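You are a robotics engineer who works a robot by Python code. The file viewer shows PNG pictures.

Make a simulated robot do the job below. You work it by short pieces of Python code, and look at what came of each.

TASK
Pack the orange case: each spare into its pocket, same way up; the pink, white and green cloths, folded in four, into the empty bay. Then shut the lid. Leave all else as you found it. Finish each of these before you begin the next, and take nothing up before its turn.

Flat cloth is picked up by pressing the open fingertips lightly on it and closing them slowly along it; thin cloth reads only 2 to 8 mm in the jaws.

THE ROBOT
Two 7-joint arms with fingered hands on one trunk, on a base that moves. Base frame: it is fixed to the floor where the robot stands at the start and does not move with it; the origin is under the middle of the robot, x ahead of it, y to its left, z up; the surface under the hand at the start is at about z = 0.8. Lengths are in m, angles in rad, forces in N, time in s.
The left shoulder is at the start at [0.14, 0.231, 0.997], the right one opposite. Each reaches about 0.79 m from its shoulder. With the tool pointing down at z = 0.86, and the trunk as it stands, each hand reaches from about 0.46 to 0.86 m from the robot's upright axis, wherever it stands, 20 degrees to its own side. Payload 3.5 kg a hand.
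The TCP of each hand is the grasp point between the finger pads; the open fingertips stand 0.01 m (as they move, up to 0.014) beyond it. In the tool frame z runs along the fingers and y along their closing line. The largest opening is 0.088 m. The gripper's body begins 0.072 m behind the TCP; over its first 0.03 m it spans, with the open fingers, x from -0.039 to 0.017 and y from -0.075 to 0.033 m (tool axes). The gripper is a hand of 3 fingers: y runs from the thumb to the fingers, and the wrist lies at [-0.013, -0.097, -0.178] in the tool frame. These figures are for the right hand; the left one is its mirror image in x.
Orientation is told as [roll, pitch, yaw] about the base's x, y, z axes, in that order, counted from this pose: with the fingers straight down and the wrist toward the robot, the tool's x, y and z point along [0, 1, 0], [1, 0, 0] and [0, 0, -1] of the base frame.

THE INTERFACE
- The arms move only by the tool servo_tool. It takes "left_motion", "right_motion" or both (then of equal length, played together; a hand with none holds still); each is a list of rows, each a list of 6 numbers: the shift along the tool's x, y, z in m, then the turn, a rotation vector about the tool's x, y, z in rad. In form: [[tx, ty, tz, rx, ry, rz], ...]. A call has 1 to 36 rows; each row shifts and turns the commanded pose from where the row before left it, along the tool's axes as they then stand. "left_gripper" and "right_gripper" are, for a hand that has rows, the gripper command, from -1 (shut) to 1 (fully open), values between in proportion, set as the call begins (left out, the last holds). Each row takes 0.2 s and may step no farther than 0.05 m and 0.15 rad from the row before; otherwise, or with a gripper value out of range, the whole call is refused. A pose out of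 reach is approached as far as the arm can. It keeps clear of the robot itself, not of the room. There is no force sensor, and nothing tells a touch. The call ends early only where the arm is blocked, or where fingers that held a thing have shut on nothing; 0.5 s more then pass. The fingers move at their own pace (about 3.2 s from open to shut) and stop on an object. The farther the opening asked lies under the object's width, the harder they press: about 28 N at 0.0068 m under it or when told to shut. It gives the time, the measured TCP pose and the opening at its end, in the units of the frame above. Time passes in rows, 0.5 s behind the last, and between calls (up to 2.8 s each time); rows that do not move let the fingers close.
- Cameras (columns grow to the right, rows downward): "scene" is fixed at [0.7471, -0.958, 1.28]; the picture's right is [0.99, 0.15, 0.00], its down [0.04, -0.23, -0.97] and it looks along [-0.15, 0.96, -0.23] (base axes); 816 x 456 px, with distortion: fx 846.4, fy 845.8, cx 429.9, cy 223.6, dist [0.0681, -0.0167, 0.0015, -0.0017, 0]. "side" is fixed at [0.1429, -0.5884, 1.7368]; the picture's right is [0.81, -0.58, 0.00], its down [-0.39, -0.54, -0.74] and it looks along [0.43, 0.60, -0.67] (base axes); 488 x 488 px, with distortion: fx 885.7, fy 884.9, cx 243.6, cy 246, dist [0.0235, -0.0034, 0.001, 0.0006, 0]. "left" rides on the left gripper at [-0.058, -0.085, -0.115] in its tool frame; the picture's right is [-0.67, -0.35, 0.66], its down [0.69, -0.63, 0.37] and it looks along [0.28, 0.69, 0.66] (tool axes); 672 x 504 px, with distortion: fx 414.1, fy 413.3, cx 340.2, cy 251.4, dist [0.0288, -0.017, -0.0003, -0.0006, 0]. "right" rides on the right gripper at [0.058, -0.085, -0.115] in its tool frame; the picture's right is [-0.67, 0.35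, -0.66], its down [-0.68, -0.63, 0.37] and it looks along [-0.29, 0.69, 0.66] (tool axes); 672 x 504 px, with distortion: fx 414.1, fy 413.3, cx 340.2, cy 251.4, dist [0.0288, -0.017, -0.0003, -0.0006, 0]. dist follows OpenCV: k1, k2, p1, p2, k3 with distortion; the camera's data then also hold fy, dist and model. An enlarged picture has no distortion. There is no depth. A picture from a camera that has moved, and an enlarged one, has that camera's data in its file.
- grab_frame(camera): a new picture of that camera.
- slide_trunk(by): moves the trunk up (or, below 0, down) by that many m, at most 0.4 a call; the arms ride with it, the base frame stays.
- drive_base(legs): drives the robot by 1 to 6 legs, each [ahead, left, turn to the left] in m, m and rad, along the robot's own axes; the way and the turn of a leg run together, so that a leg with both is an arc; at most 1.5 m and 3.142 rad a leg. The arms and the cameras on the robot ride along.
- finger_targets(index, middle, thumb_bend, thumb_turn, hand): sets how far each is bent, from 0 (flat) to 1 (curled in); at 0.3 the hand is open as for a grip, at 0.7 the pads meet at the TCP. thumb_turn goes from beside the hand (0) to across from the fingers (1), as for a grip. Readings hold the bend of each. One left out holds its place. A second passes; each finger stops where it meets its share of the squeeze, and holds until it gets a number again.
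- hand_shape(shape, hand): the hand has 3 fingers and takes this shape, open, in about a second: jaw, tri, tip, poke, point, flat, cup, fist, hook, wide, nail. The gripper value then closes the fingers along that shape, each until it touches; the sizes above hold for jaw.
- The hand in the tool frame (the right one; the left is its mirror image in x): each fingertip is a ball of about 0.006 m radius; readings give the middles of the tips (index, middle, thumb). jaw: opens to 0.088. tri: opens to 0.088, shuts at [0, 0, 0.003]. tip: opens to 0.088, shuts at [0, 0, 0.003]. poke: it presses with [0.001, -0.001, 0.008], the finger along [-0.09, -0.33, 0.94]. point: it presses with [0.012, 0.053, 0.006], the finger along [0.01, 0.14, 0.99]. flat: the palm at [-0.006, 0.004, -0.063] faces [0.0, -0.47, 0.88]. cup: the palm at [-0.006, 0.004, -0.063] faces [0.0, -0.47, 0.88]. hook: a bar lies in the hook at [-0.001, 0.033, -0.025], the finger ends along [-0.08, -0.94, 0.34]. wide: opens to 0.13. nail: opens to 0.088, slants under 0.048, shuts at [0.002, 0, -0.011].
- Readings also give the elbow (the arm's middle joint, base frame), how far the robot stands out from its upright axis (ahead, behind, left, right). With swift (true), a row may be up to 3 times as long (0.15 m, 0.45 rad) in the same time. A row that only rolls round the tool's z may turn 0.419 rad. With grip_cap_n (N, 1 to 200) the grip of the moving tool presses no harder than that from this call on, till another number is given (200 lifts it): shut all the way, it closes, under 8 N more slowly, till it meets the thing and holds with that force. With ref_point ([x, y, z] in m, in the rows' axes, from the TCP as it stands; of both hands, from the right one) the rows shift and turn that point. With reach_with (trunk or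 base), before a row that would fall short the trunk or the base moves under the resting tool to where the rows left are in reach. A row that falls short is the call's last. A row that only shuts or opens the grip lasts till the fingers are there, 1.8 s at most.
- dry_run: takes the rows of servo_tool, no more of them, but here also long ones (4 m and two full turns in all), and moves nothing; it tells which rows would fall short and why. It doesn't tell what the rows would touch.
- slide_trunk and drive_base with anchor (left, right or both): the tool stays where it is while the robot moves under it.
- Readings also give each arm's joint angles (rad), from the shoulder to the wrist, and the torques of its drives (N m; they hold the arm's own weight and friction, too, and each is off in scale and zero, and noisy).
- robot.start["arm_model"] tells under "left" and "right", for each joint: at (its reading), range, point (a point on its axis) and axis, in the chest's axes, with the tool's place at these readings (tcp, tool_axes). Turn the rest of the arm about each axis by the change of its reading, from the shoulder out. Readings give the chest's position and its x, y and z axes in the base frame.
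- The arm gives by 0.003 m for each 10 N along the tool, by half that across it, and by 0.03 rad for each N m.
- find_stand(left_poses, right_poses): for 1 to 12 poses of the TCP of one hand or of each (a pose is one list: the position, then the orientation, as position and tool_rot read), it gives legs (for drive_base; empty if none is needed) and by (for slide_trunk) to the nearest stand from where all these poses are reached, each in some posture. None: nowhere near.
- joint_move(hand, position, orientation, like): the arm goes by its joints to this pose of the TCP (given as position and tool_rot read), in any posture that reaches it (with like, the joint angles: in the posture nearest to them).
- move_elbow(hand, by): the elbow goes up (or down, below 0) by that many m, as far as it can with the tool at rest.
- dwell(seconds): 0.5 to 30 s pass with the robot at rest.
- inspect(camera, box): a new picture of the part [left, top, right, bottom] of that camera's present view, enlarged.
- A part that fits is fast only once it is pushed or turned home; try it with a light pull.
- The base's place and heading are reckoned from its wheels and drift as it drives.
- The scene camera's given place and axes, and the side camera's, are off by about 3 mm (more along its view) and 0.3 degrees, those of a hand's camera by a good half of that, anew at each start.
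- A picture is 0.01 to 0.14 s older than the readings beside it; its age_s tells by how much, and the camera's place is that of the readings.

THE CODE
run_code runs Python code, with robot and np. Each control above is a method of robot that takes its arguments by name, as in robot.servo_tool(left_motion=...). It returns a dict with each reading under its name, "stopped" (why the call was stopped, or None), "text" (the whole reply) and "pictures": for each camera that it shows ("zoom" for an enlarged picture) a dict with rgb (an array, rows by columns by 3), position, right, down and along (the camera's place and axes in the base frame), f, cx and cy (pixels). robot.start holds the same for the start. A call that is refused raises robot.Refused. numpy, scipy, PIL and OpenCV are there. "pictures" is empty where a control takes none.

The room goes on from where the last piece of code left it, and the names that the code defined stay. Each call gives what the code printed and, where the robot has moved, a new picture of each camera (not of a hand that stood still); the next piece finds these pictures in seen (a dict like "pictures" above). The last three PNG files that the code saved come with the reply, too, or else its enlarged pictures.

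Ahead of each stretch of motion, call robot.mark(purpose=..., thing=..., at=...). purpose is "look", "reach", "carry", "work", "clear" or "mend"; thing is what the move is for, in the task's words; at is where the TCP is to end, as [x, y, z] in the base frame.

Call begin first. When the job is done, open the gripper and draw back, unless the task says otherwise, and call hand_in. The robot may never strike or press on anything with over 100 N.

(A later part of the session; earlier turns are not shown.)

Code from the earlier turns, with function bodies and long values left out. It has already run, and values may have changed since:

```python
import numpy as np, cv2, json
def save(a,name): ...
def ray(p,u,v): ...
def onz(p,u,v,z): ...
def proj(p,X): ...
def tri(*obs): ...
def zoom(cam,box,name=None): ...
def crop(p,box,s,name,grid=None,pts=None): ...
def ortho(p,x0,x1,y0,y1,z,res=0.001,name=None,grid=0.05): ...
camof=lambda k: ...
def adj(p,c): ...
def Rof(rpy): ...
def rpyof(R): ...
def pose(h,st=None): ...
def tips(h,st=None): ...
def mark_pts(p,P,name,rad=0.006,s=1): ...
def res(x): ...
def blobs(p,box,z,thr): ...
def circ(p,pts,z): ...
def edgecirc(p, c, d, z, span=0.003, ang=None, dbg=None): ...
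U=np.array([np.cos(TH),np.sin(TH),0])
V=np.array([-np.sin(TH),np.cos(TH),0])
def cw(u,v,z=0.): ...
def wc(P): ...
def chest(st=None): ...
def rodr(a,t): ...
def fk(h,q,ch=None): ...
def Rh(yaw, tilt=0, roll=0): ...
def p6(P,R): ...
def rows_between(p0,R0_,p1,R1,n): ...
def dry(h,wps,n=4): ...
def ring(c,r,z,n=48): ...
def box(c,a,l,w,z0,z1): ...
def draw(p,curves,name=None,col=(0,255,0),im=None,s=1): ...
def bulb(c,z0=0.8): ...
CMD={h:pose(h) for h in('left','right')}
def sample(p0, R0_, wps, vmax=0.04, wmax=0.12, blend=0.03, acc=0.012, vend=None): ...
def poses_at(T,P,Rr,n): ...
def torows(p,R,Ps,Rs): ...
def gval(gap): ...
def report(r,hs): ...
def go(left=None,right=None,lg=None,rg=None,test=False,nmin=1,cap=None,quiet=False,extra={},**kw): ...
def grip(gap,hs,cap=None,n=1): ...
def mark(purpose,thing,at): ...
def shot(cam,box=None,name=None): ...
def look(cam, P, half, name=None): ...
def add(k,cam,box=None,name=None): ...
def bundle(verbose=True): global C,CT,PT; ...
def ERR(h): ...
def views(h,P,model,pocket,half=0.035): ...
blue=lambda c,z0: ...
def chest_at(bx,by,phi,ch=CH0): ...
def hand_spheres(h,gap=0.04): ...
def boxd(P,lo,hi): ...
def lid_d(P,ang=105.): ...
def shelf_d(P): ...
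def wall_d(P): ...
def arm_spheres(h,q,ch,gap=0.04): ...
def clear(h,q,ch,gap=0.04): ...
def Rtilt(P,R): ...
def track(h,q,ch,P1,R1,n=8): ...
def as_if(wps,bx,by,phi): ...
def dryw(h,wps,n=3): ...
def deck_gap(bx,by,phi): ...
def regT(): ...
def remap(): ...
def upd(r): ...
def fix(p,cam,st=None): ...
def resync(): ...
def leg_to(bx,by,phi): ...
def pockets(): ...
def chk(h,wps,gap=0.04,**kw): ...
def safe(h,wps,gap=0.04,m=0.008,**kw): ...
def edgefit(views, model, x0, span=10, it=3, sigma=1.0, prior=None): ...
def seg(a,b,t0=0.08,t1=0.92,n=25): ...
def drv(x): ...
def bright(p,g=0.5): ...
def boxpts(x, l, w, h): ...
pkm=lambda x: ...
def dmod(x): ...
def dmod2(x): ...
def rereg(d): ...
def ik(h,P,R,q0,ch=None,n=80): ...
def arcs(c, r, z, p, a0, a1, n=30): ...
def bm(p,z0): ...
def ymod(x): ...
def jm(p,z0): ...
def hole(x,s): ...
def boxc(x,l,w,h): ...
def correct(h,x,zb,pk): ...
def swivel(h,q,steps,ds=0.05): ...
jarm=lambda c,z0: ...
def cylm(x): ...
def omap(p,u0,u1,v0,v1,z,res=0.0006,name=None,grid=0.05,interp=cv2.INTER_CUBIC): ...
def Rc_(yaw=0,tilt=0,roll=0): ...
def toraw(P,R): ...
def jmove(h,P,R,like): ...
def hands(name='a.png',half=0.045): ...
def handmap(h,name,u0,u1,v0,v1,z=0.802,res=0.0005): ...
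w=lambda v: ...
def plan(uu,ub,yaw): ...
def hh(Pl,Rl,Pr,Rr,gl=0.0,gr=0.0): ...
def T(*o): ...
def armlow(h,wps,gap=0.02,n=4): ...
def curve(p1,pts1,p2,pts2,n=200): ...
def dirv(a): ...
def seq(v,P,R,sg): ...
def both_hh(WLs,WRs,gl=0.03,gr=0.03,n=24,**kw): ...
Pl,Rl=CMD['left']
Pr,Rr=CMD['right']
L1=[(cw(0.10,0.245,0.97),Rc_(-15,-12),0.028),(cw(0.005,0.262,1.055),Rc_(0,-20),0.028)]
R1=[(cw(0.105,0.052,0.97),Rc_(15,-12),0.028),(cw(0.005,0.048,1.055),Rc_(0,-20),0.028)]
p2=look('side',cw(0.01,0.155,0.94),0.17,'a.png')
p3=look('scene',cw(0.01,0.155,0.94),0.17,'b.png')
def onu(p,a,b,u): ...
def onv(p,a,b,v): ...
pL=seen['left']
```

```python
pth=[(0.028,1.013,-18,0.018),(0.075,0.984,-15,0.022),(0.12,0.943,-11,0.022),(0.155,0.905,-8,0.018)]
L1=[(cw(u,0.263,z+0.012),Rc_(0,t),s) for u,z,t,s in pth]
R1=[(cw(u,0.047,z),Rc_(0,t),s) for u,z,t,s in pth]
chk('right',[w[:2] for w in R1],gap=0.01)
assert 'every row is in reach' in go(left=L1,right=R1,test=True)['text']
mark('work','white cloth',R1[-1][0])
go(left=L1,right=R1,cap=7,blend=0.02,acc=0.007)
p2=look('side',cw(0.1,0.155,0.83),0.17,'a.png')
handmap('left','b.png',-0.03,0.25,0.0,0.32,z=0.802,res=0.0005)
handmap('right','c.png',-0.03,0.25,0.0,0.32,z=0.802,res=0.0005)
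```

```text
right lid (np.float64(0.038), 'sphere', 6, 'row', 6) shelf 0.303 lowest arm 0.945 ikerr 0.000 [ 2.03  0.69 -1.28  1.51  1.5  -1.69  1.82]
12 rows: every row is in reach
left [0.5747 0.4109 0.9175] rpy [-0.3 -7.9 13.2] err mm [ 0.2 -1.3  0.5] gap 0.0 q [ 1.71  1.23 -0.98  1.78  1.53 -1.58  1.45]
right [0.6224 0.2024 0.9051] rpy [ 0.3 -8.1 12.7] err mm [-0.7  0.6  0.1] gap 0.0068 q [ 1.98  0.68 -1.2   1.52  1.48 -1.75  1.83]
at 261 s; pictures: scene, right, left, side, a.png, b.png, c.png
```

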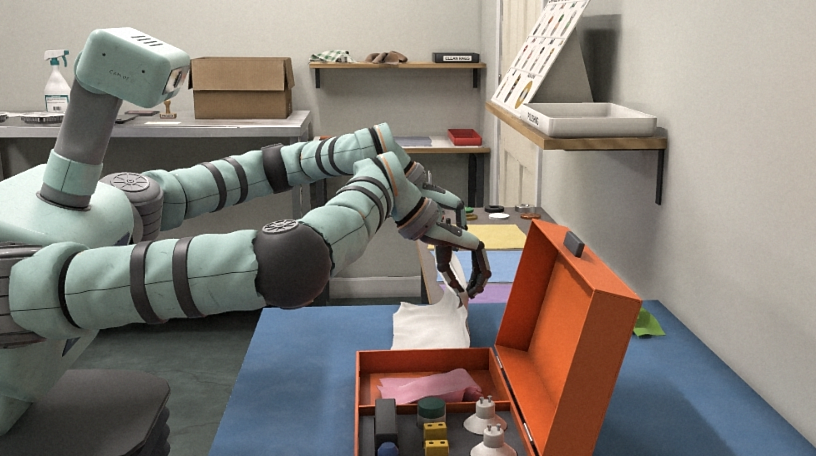

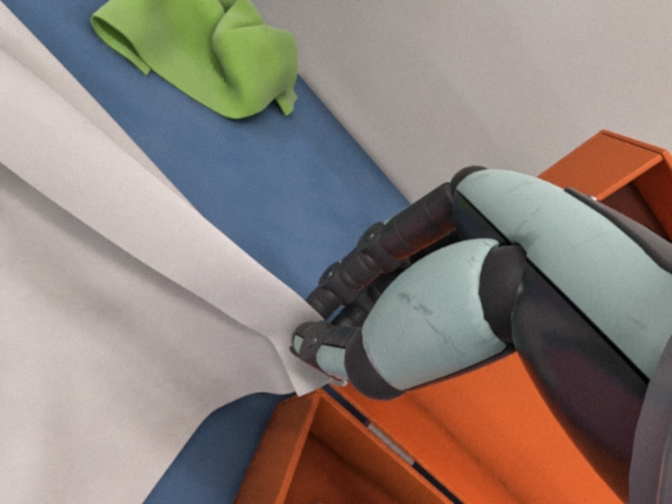

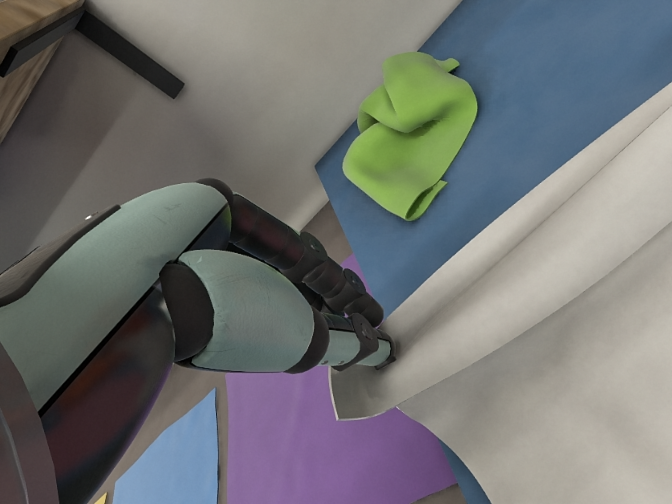

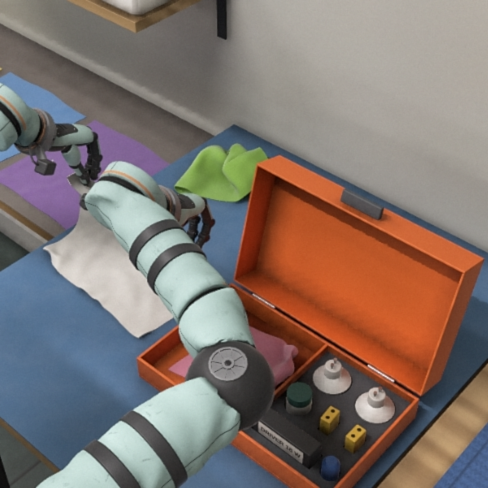

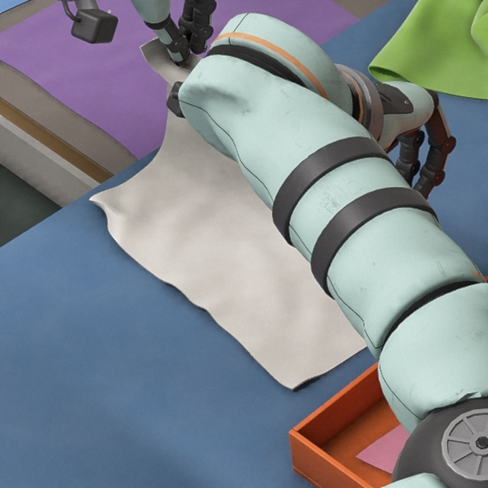

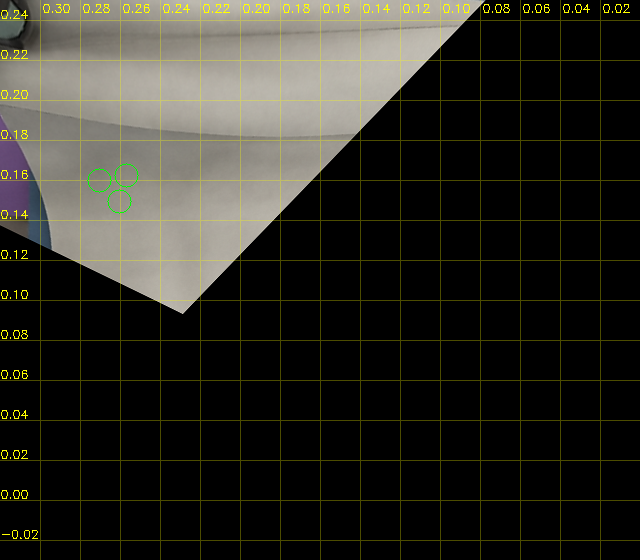

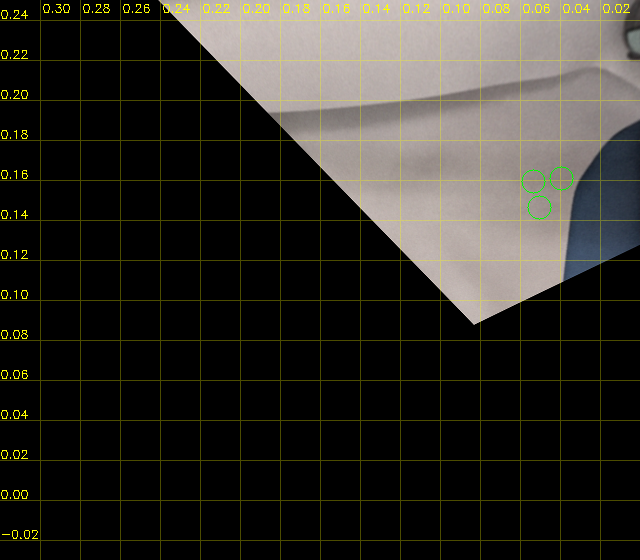

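```python
GL1=look('left',cw(0.40,0.23,0.82),0.11,'b.png'); GR1=look('right',cw(0.40,0.23,0.82),0.11,'c.png')
omap(p2,-0.02,0.2,0.0,0.33,0.802,res=0.0004,name='a.png',grid=0.02)
p3=look('scene',cw(0.1,0.2,0.85),0.1)
pL=seen['left']
print(onv(p3,0,0,0.2))
```

```text
[-0.0757  0.2     0.9577]
at 261 s; pictures: b.png, c.png, a.png
```

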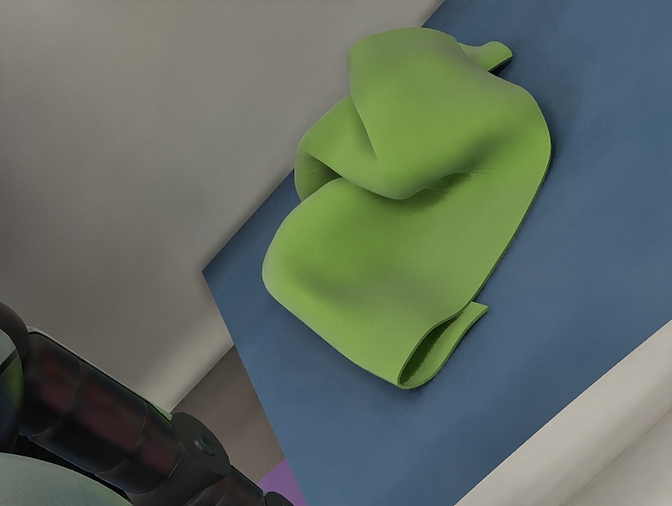

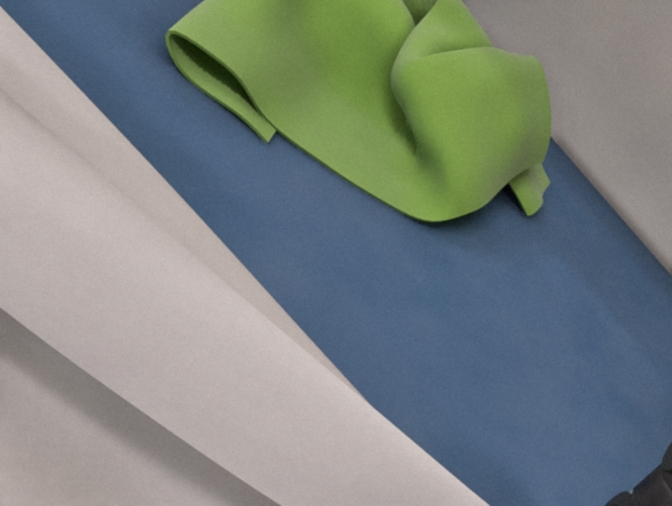

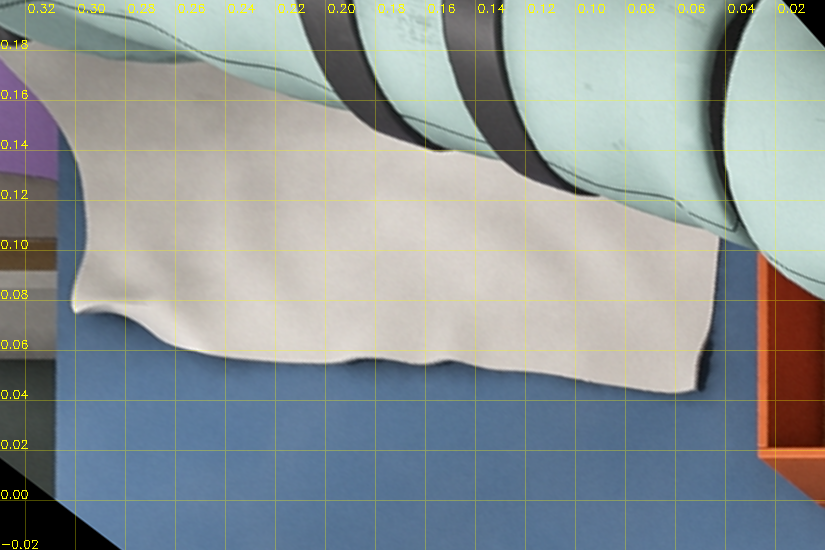

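```python
R1=[(cw(0.153,0.052,0.87),Rc_(-1,-5),0.014),(cw(0.136,0.059,0.84),Rc_(-3,-3),0.012),(cw(0.110,0.064,0.820),Rc_(-4,-1),0.009)]
L1=[(cw(0.158,0.267,0.877),Rc_(-1,-5),0.014),(cw(0.144,0.274,0.843),Rc_(-3,-3),0.012),(cw(0.120,0.279,0.820),Rc_(-4,-1),0.009)]
assert 'every row is in reach' in go(left=L1,right=R1,test=True)['text']
mark('work','white cloth',R1[-1][0])
go(left=L1,right=R1,cap=7,blend=0.012,acc=0.006)
p2=look('side',cw(0.1,0.165,0.82),0.17,'a.png')
handmap('left','b.png',0.0,0.25,0.0,0.32,z=0.803,res=0.0005)
handmap('right','c.png',0.0,0.25,0.0,0.32,z=0.803,res=0.0005)
```

```text
10 rows: every row is in reach
left [0.5372 0.4185 0.819 ] rpy [ 0.1 -0.8  9.2] err mm [ 0.4 -1.5 -1. ] gap 0.0 q [ 1.53  1.3  -1.02  1.88  1.47 -1.42  1.38]
right [0.5754 0.2079 0.8191] rpy [ 0.1 -1.   9.3] err mm [-0.  -0.3 -0.9] gap 0.0068 q [ 1.89  0.62 -1.28  1.6   1.5  -1.81  2.05]
at 264 s; pictures: scene, right, left, side, a.png, b.png, c.png
```

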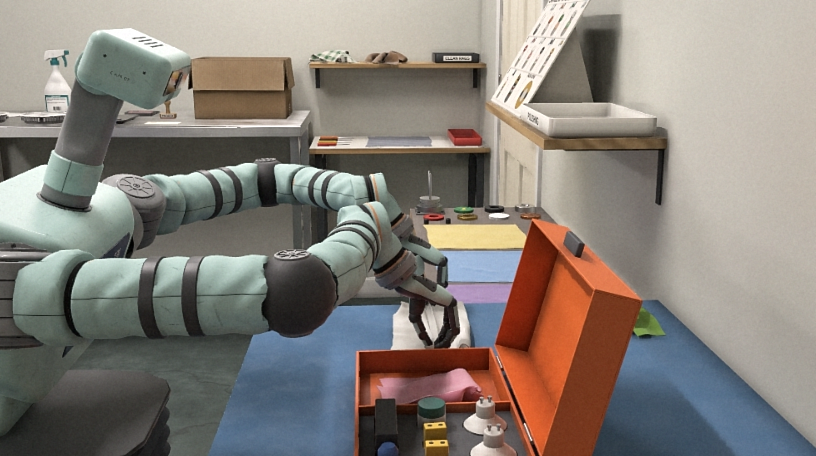

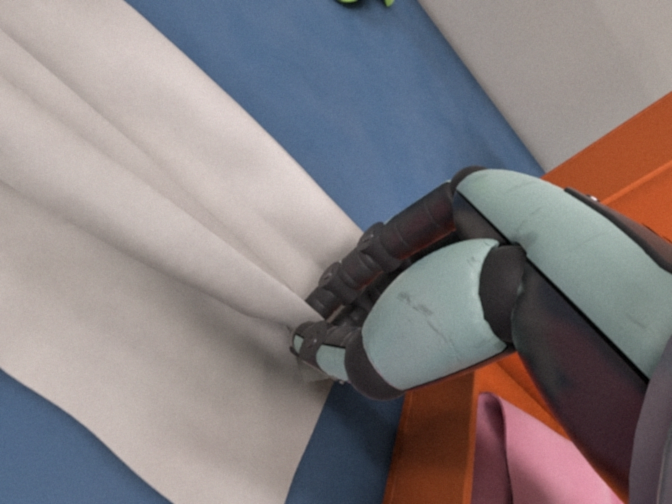

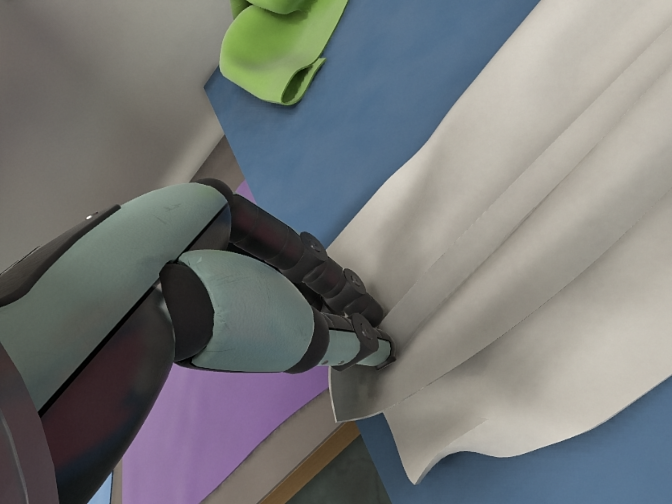

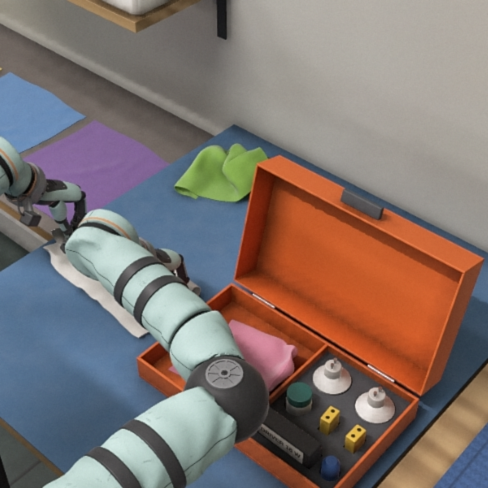

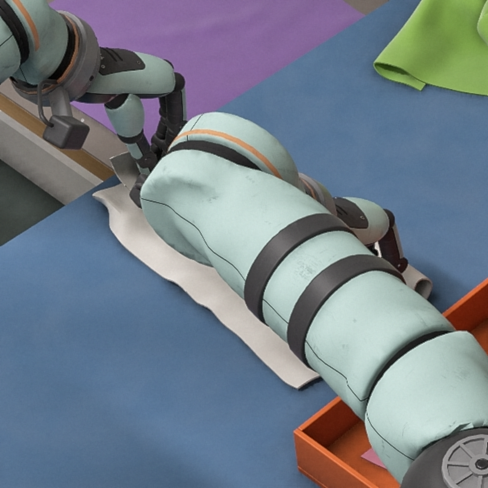

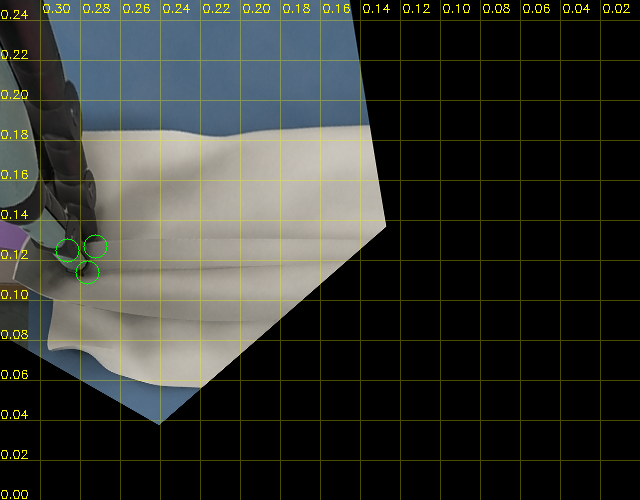

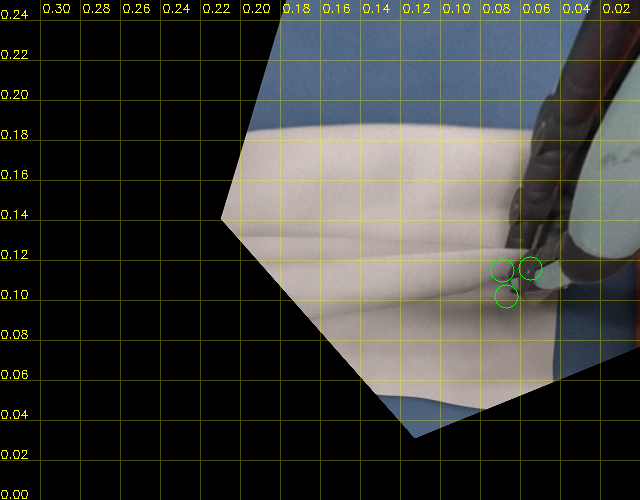

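```python
Pl,Rl=CMD['left']; Pr,Rr=CMD['right']
mark('clear','white cloth',Pr+[0,0,0.06])
go(left=[(Pl-0.012*U,Rl)],right=[(Pr-0.014*U,Rr)],lg=0.034,rg=0.034,cap=15,nmin=6)
go(left=[(Pl-0.014*U+[0,0,0.035],Rl,0.014),(cw(0.10,0.255,0.90),Rc_(-30,-2))],right=[(Pr-0.016*U+[0,0,0.035],Rr,0.014),(cw(0.115,0.085,0.90),Rc_(25,-2))],lg=0.046,rg=0.046,blend=0.015)
p2=look('side',cw(0.1,0.165,0.82),0.17,'a.png')
handmap('left','b.png',0.0,0.25,0.0,0.32,z=0.803,res=0.0004)
handmap('right','c.png',0.0,0.25,0.0,0.32,z=0.803,res=0.0004)
```

```text
left [0.5252 0.4172 0.819 ] rpy [ 0.1 -0.8  9.1] err mm [ 0.1 -0.1 -1. ] gap 0.0325 q [ 1.52  1.33 -1.02  1.94  1.47 -1.42  1.4 ]
right [0.562  0.2043 0.8192] rpy [ 0.1 -0.9  9.3] err mm [ 0.2 -0.8 -0.8] gap 0.0332 q [ 1.9   0.63 -1.29  1.67  1.52 -1.84  2.1 ]
left [0.5232 0.3918 0.8989] rpy [ -0.3  -1.9 -17.1] err mm [ 0.5 -0.3 -1.1] gap 0.045 q [ 1.59  1.35 -0.87  1.85  1.84 -1.36  0.78]
right [0.5757 0.2297 0.8984] rpy [ 0.  -1.8 37.9] err mm [ 0.1 -0.1 -1.6] gap 0.045 q [ 1.9   0.66 -1.06  1.55  1.58 -1.61  1.35]
at 268 s; pictures: scene, right, left, side, a.png, b.png, c.png
```

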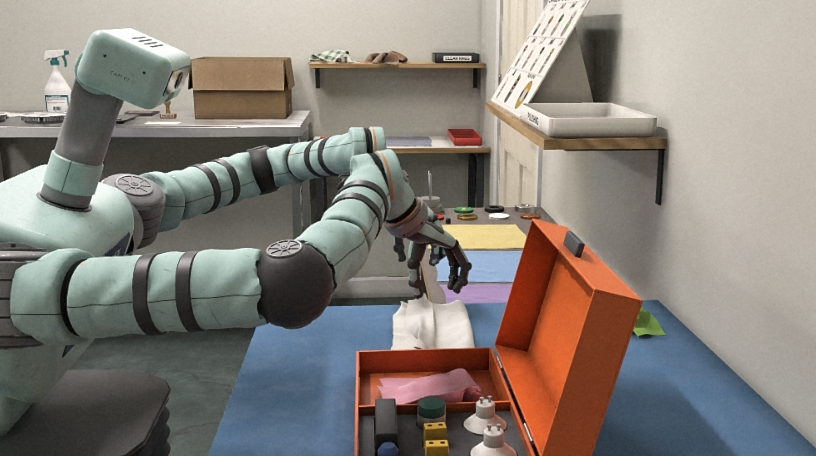

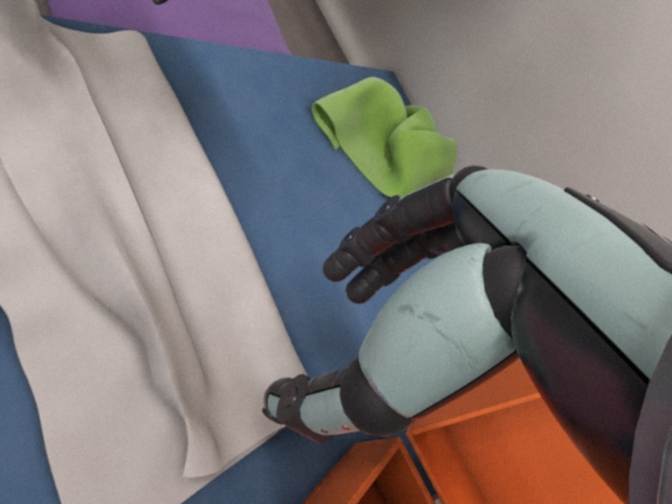

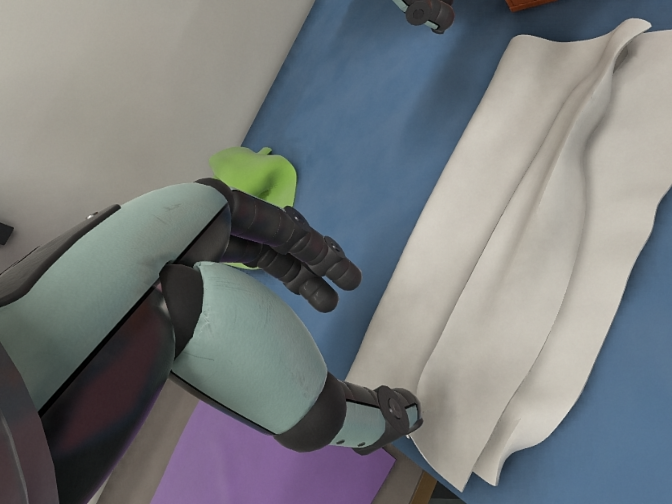

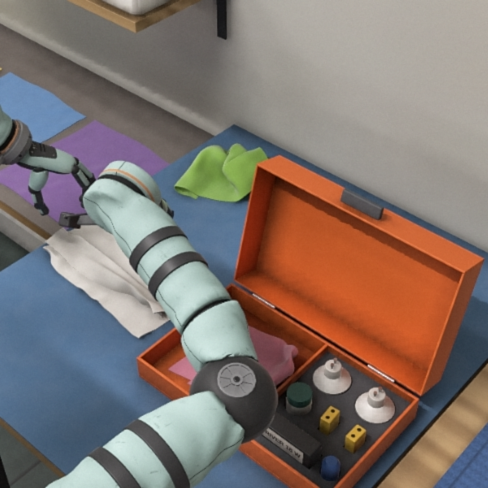

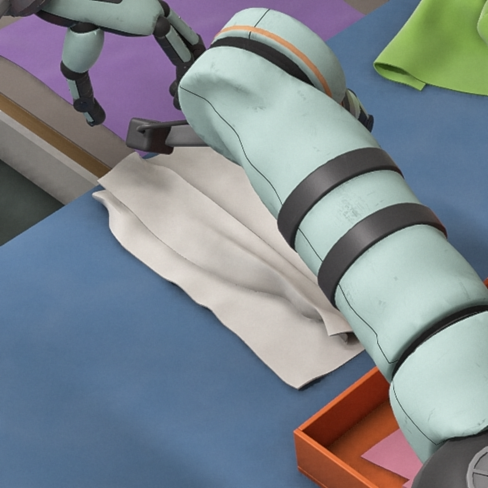

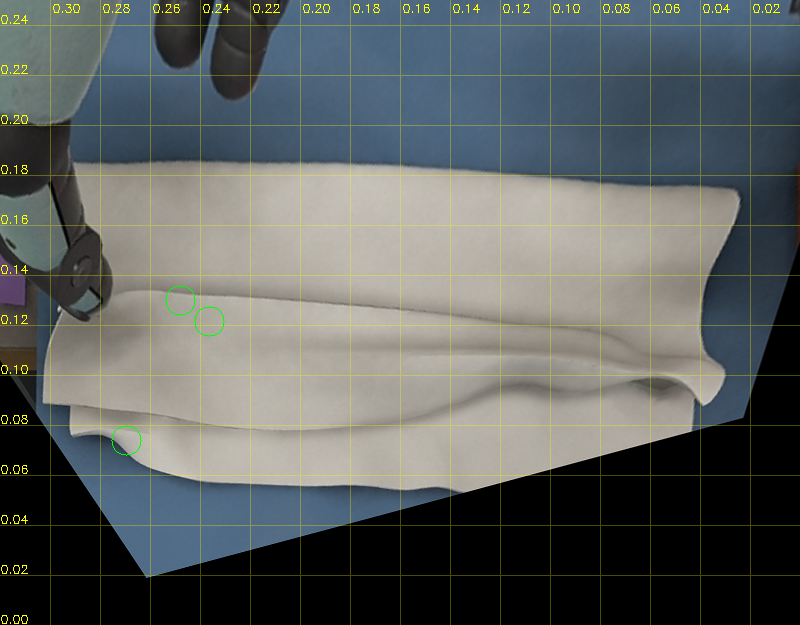

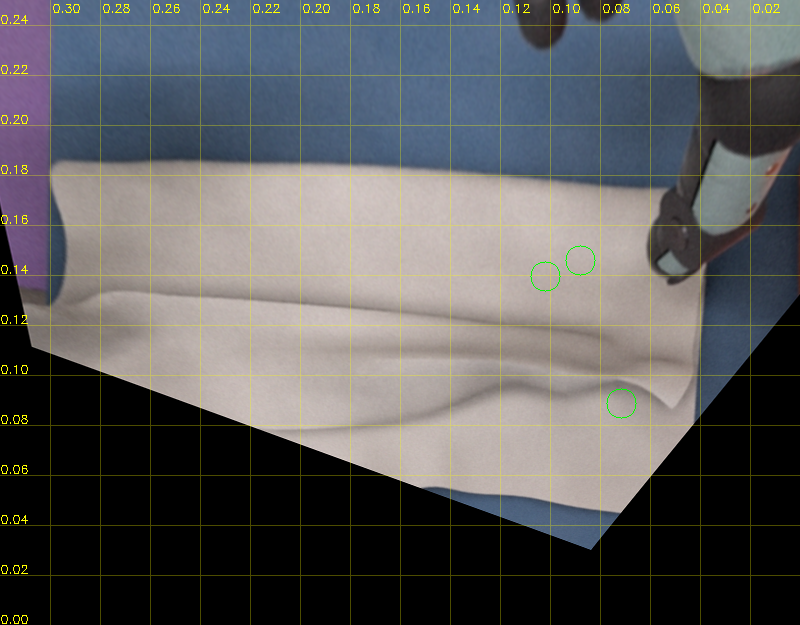

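```python
a=look('right',cw(0.098,0.085,0.81),0.05,'a.png'); b=look('side',cw(0.098,0.085,0.81),0.06,'b.png'); c=look('left',cw(0.098,0.085,0.81),0.06,'c.png')
```

```text
at 268 s; pictures: a.png, b.png, c.png
```

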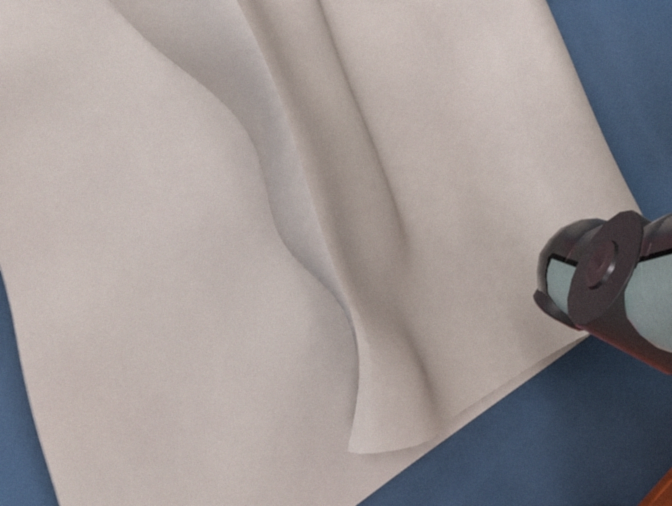

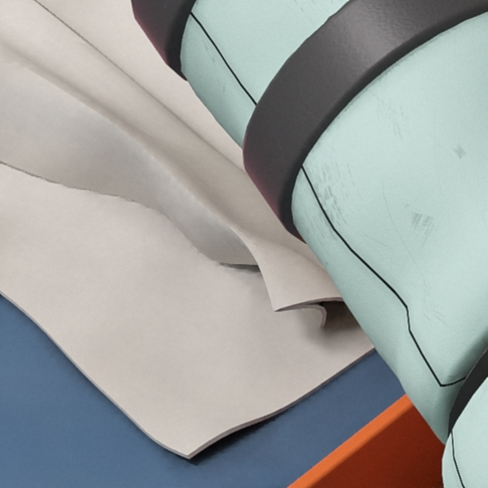

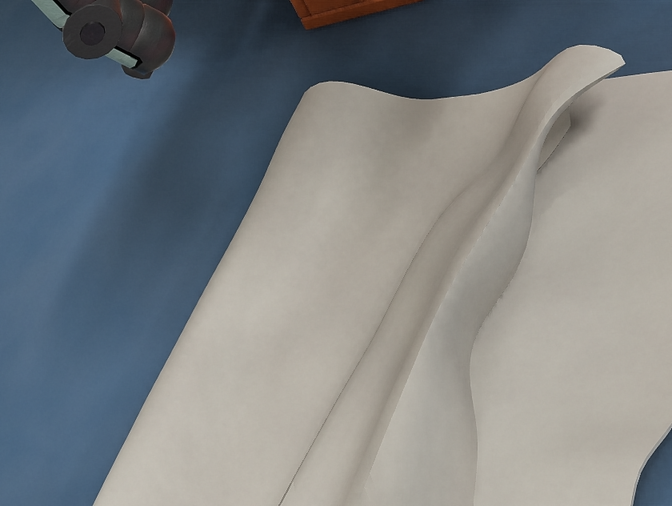

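```python
Rs=Rc_(12,8); fo=np.array([-0.002,0.0285,0.0035])
Ps0=cw(0.134,0.072,0.8088)-Rs@fo; Ps1=cw(0.108,0.073,0.8088)-Rs@fo
R1=[(Ps0+[0,0,0.03]+0.003*U,Rs,0.022),(Ps0,Rs,0.01),(Ps1,Rs,0.009),(Ps1+[0,0,0.03],Rs,0.012)]
chk('right',[w[:2] for w in R1],gap=0.046); print(hh(*CMD['left'],Ps0,Rs,0.046,0.046))
assert 'every row is in reach' in go(right=R1,test=True)['text']
mark('work','white cloth',Ps1)
go(right=R1+[(cw(0.11,0.085,0.875),Rc_(30,2),0.02)],blend=0.004,acc=0.008)
handmap('left','b.png',0.0,0.25,0.0,0.32,z=0.803,res=0.0004)
handmap('right','c.png',0.0,0.25,0.0,0.32,z=0.803,res=0.0004)
p2=look('side',cw(0.1,0.165,0.82),0.17,'a.png')
```

```text
right lid (np.float64(0.069), 'sphere', 6, 'row', 2) shelf 0.293 lowest arm 0.873 ikerr 0.000 [ 1.93  0.67 -1.22  1.62  1.72 -1.73  1.7 ]
(np.float64(0.11), 18, 18)
14 rows: every row is in reach
right [0.5703 0.229  0.8738] rpy [ 0.2  2.1 43.1] err mm [-0.4  0.3 -1.2] gap 0.0456 q [ 1.86  0.64 -1.05  1.52  1.63 -1.6   1.22]
at 272 s; pictures: scene, right, side, b.png, c.png, a.png
```

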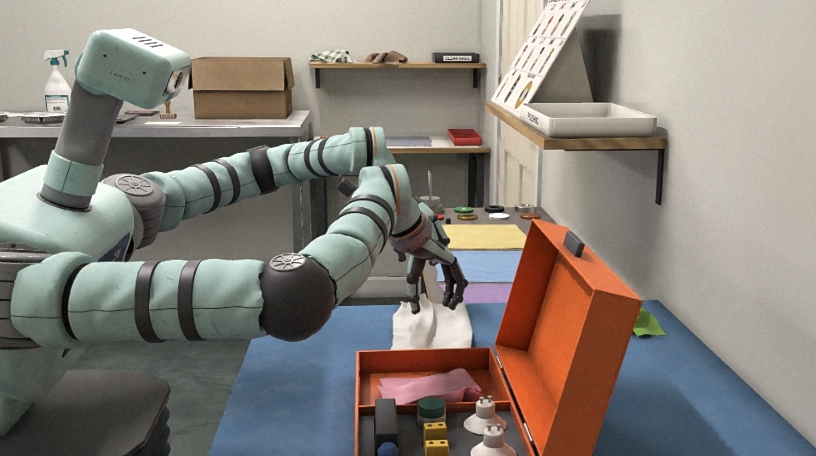

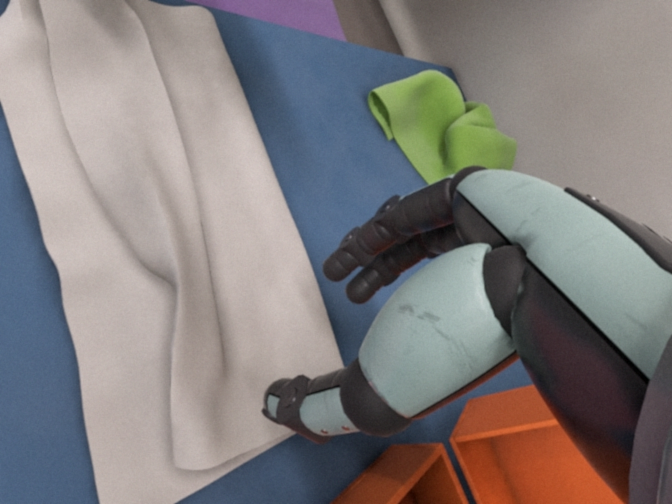

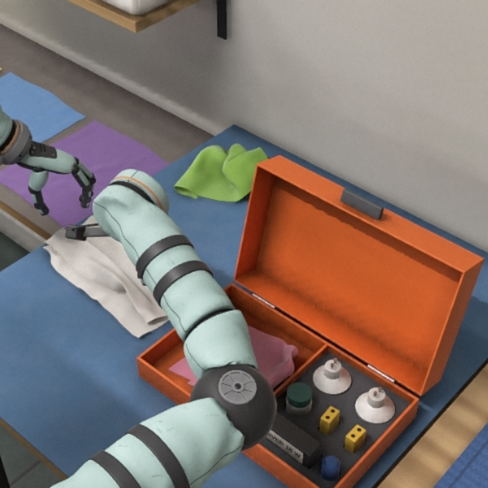

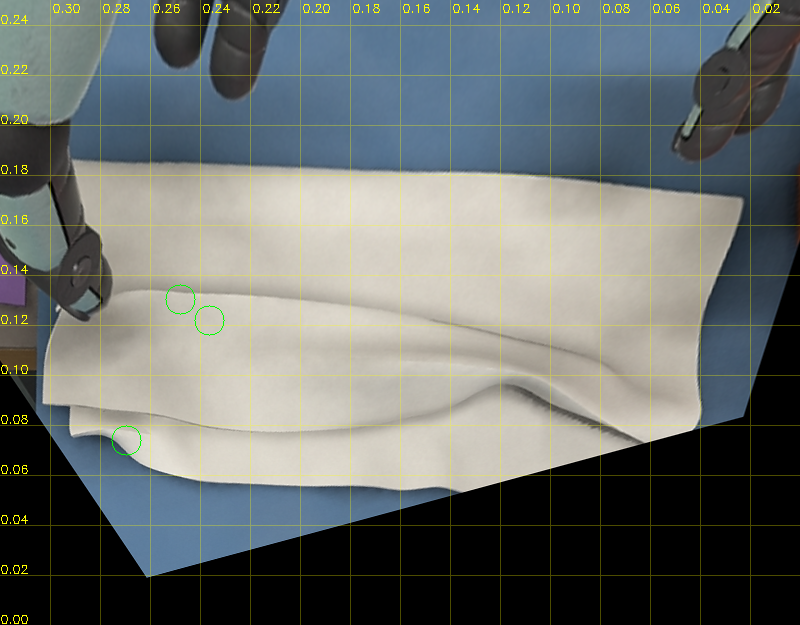

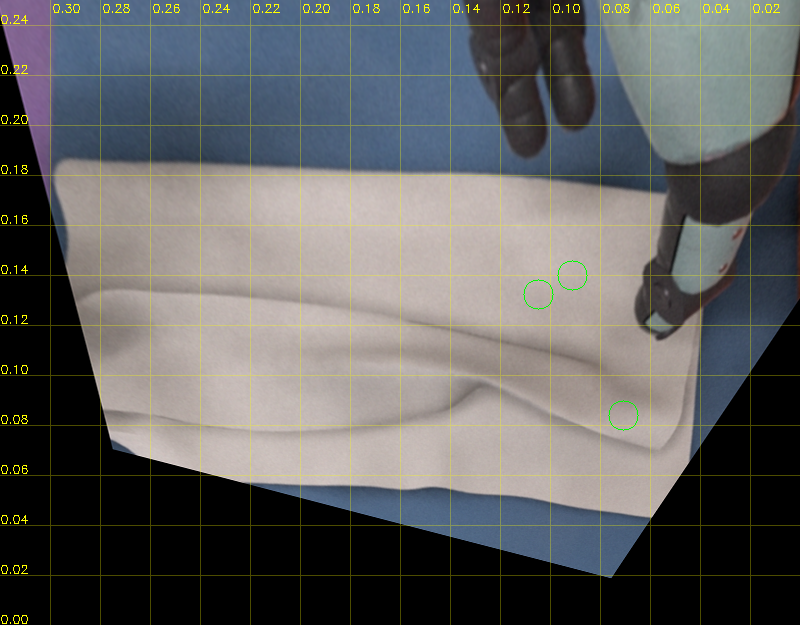

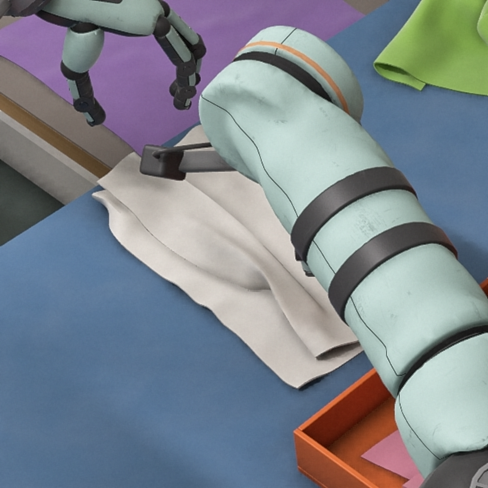

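```python
b=look('side',cw(0.085,0.07,0.81),0.045,'b.png'); a=look('right',cw(0.085,0.085,0.81),0.05,'a.png')
vm=0.171
RLs=Rc_(-92,-1,4); RRs=Rc_(88,-1,0)
PLs=cw(0.0665,vm-0.002,0.8092); PRs=cw(0.155,vm-0.003,0.8105)
aL=[(cw(0.075,0.215,0.885),Rc_(-65,-1,2)),(PLs+[0,0,0.045],RLs)]
aR=[(cw(0.145,0.125,0.885),Rc_(62,-1)),(PRs+[0,0,0.05],RRs)]
print(both_hh(aL,aR,0.046,0.046)); print(hh(PLs,RLs,PRs,RRs,0.046,0.046))
chk('left',aL+[(PLs,RLs)]); chk('right',aR+[(PRs,RRs)])
print(go(left=aL+[(PLs,RLs)],right=aR+[(PRs,RRs)],test=True)['text'][:300])
```

```text
[0.099, 0.095, 0.089, 0.083, 0.076, 0.069, 0.062, 0.056, 0.052, 0.046, 0.042, 0.039, 0.038, 0.039, 0.037, 0.037, 0.039, 0.041, 0.043, 0.043, 0.044, 0.043, 0.043, 0.043]
(np.float64(0.044), 13, 3)
left lid (np.float64(0.166), 'sphere', 6, 'row', 11) shelf 0.212 lowest arm 0.865 ikerr 0.000 [ 1.37  0.97 -0.68  1.62  2.21 -1.6  -0.31]
right lid (np.float64(0.045), 'sphere', 17, 'row', 11) shelf 0.228 lowest arm 0.869 ikerr 0.002 [ 1.96  0.04 -0.51  0.19  1.82 -1.56 -0.64]
13 rows: right hand would fall short: row 11 (row 11: the arm is stretched; short by 0.015 m and 0.035 rad; the last pose is in reach with the trunk moved by -0.05 m; with reach_with the robot looks for a place from which the rows are in reach)
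left fingertips at the last pose, as now bent (base frame): [[0.513, 0.268, 0.804], [0.527, 0.27, 0.805], [0.507, 0.326, 0.806]]
right fingertips at the last pose, as now bent (base frame): [[0.588, 0.343, 0.807], [0.603, 0.346, 0.806], [0.605, 0.286, 0.807]]
right hand would fall short: row 11 (row 11: the arm is stretched; short by 0.015 m and 0.035 rad; the last pose is in reach with the trunk moved by -0.05 m; with reach_with the robot looks for a place from which the rows are in reach)
left fingertips at the last pose, as now bent (base frame): [[0.
at 272 s; pictures: scene, side, b.png, a.png
```

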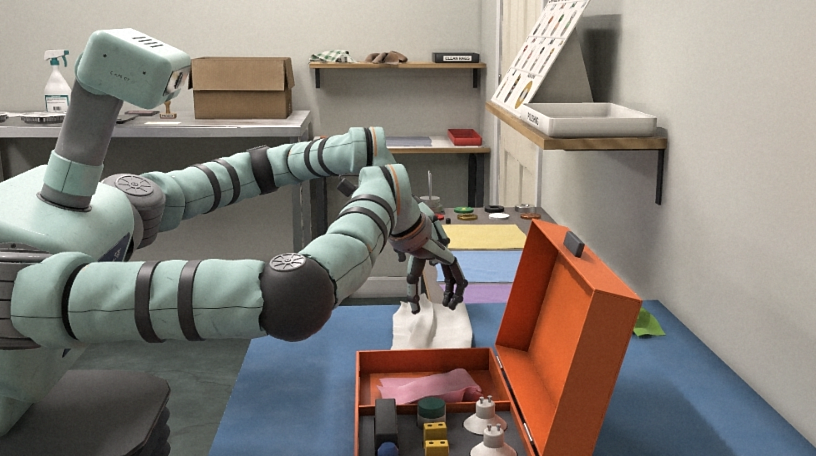

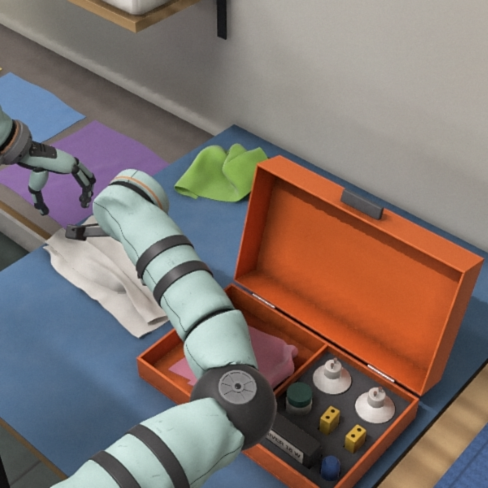

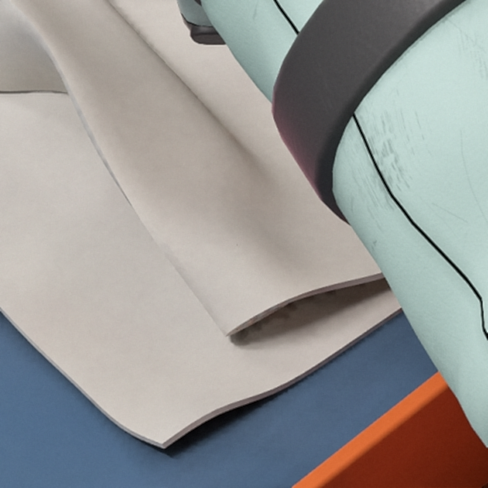

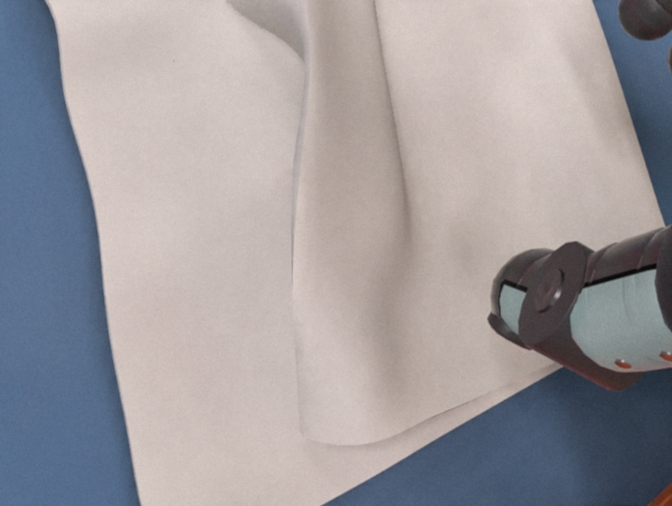

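```python
for yw,rl,ll in ((84,-9,7),(80,-9,7),(80,-6,6),(76,-8,6)):
    RLs=Rc_(-93,-1,ll); RRs=Rc_(yw,-1,rl)
    aL=[(cw(0.075,0.215,0.885),Rc_(-65,-1,3)),(PLs+[0,0,0.045],RLs)]
    aR=[(cw(0.145,0.125,0.885),Rc_(58,-1,-4)),(PRs+[0,0,0.05],RRs)]
    print(yw,rl,min(both_hh(aL,aR,0.046,0.046)),hh(PLs,RLs,PRs,RRs,0.046,0.046))
    chk('right',aR+[(PRs,RRs)])
    upL=(cw(0.05,0.16,0.975),Rc_(-92,0,3)); upR=(cw(0.138,0.16,0.977),Rc_(yw,-4,-5))
    print(go(left=aL+[(PLs,RLs),upL],right=aR+[(PRs,RRs),upR],test=True)['text'][:40])
```

```text
84 -9 0.033 (np.float64(0.034), 7, 18)
right lid (np.float64(0.079), 'sphere', 27, 'row', 10) shelf 0.234 lowest arm 0.869 ikerr 0.000 [ 1.75  0.22 -0.73  0.81  1.72 -1.42 -0.32]
17 rows: every row is in reach
every row is in reach
left fingertips at
80 -9 0.033 (np.float64(0.03), 7, 18)
right lid (np.float64(0.086), 'sphere', 27, 'row', 9) shelf 0.234 lowest arm 0.869 ikerr 0.000 [ 1.75  0.25 -0.78  0.87  1.69 -1.38 -0.22]
17 rows: every row is in reach
every row is in reach
left fingertips at
80 -6 0.035 (np.float64(0.033), 7, 18)
right lid (np.float64(0.078), 'sphere', 27, 'row', 9) shelf 0.233 lowest arm 0.869 ikerr 0.000 [ 1.77  0.22 -0.74  0.79  1.73 -1.42 -0.25]
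17 rows: every row is in reach
every row is in reach
left fingertips at
76 -8 0.028 (np.float64(0.026), 12, 18)
right lid (np.float64(0.09), 'sphere', 27, 'row', 9) shelf 0.233 lowest arm 0.869 ikerr 0.000 [ 1.75  0.26 -0.8   0.9   1.66 -1.36 -0.13]
17 rows: every row is in reach
every row is in reach
left fingertips at
at 272 s; pictures: scene, side
```

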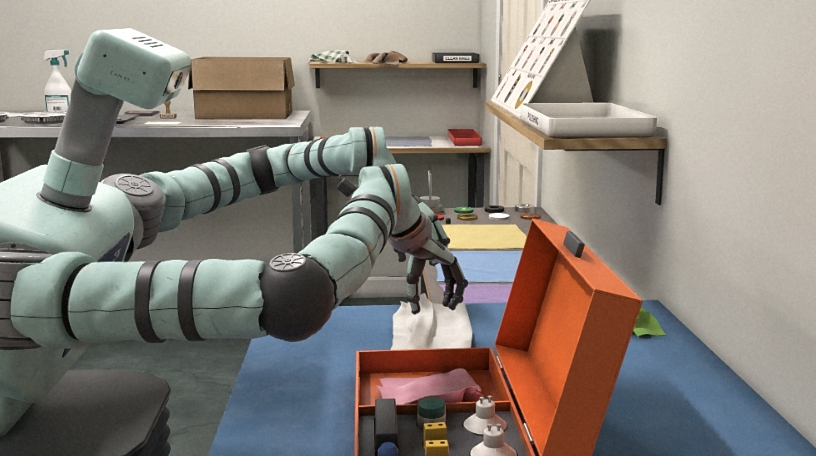

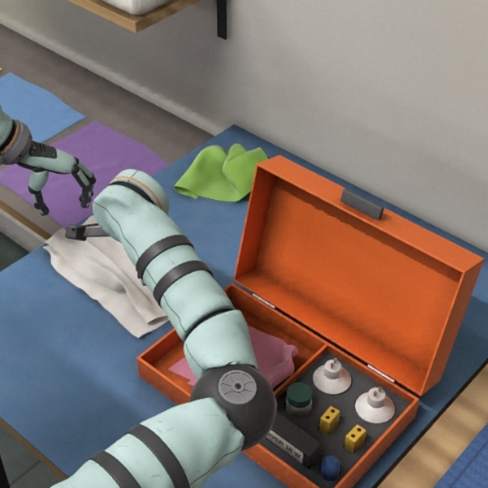

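```python
RLs=Rc_(-93,-1,5); RRs=Rc_(84,-1,-7)
PLs=cw(0.0665,0.172,0.8095); PRs=cw(0.153,0.168,0.8108)
aL=[(cw(0.075,0.215,0.88),Rc_(-65,-1,3)),(PLs+[0,0,0.03],RLs)]
aR=[(cw(0.145,0.125,0.88),Rc_(58,-1,-4)),(PRs+[0,0,0.04],RRs)]
print(min(both_hh(aL,aR,0.046,0.046)))
mark('reach','white cloth',PLs)
go(left=aL,right=aR,lg=0.048,rg=0.046,cap=7,wmax=0.13)
handmap('left','a.png',0.02,0.2,0.06,0.28,z=0.803,res=0.0003)
handmap('right','b.png',0.02,0.2,0.06,0.28,z=0.808,res=0.0003)
print([np.round(wc(t),4) for t in tips('left')],[np.round(wc(t),4) for t in tips('right')])
```

```text
0.033
left [0.5091 0.3031 0.8384] rpy [  4.9  -0.9 -80.2] err mm [ 0.3 -0.6 -1.1] gap 0.0468 q [ 1.48  1.04 -0.78  1.65  2.29 -1.54 -0.33]
right [0.5945 0.3201 0.849 ] rpy [-7.1 -1.  97.1] err mm [ 0.5  0.9 -1.8] gap 0.0456 q [ 1.86  0.24 -0.8   0.77  1.86 -1.45 -0.29]
[array([0.0609, 0.1425, 0.834 ]), array([0.0744, 0.141 , 0.8368]), array([0.068 , 0.2027, 0.8354])] [array([0.152 , 0.1982, 0.8454]), array([0.1673, 0.1966, 0.847 ]), array([0.1507, 0.1393, 0.8465])]
at 275 s; pictures: scene, right, left, side, a.png, b.png
```

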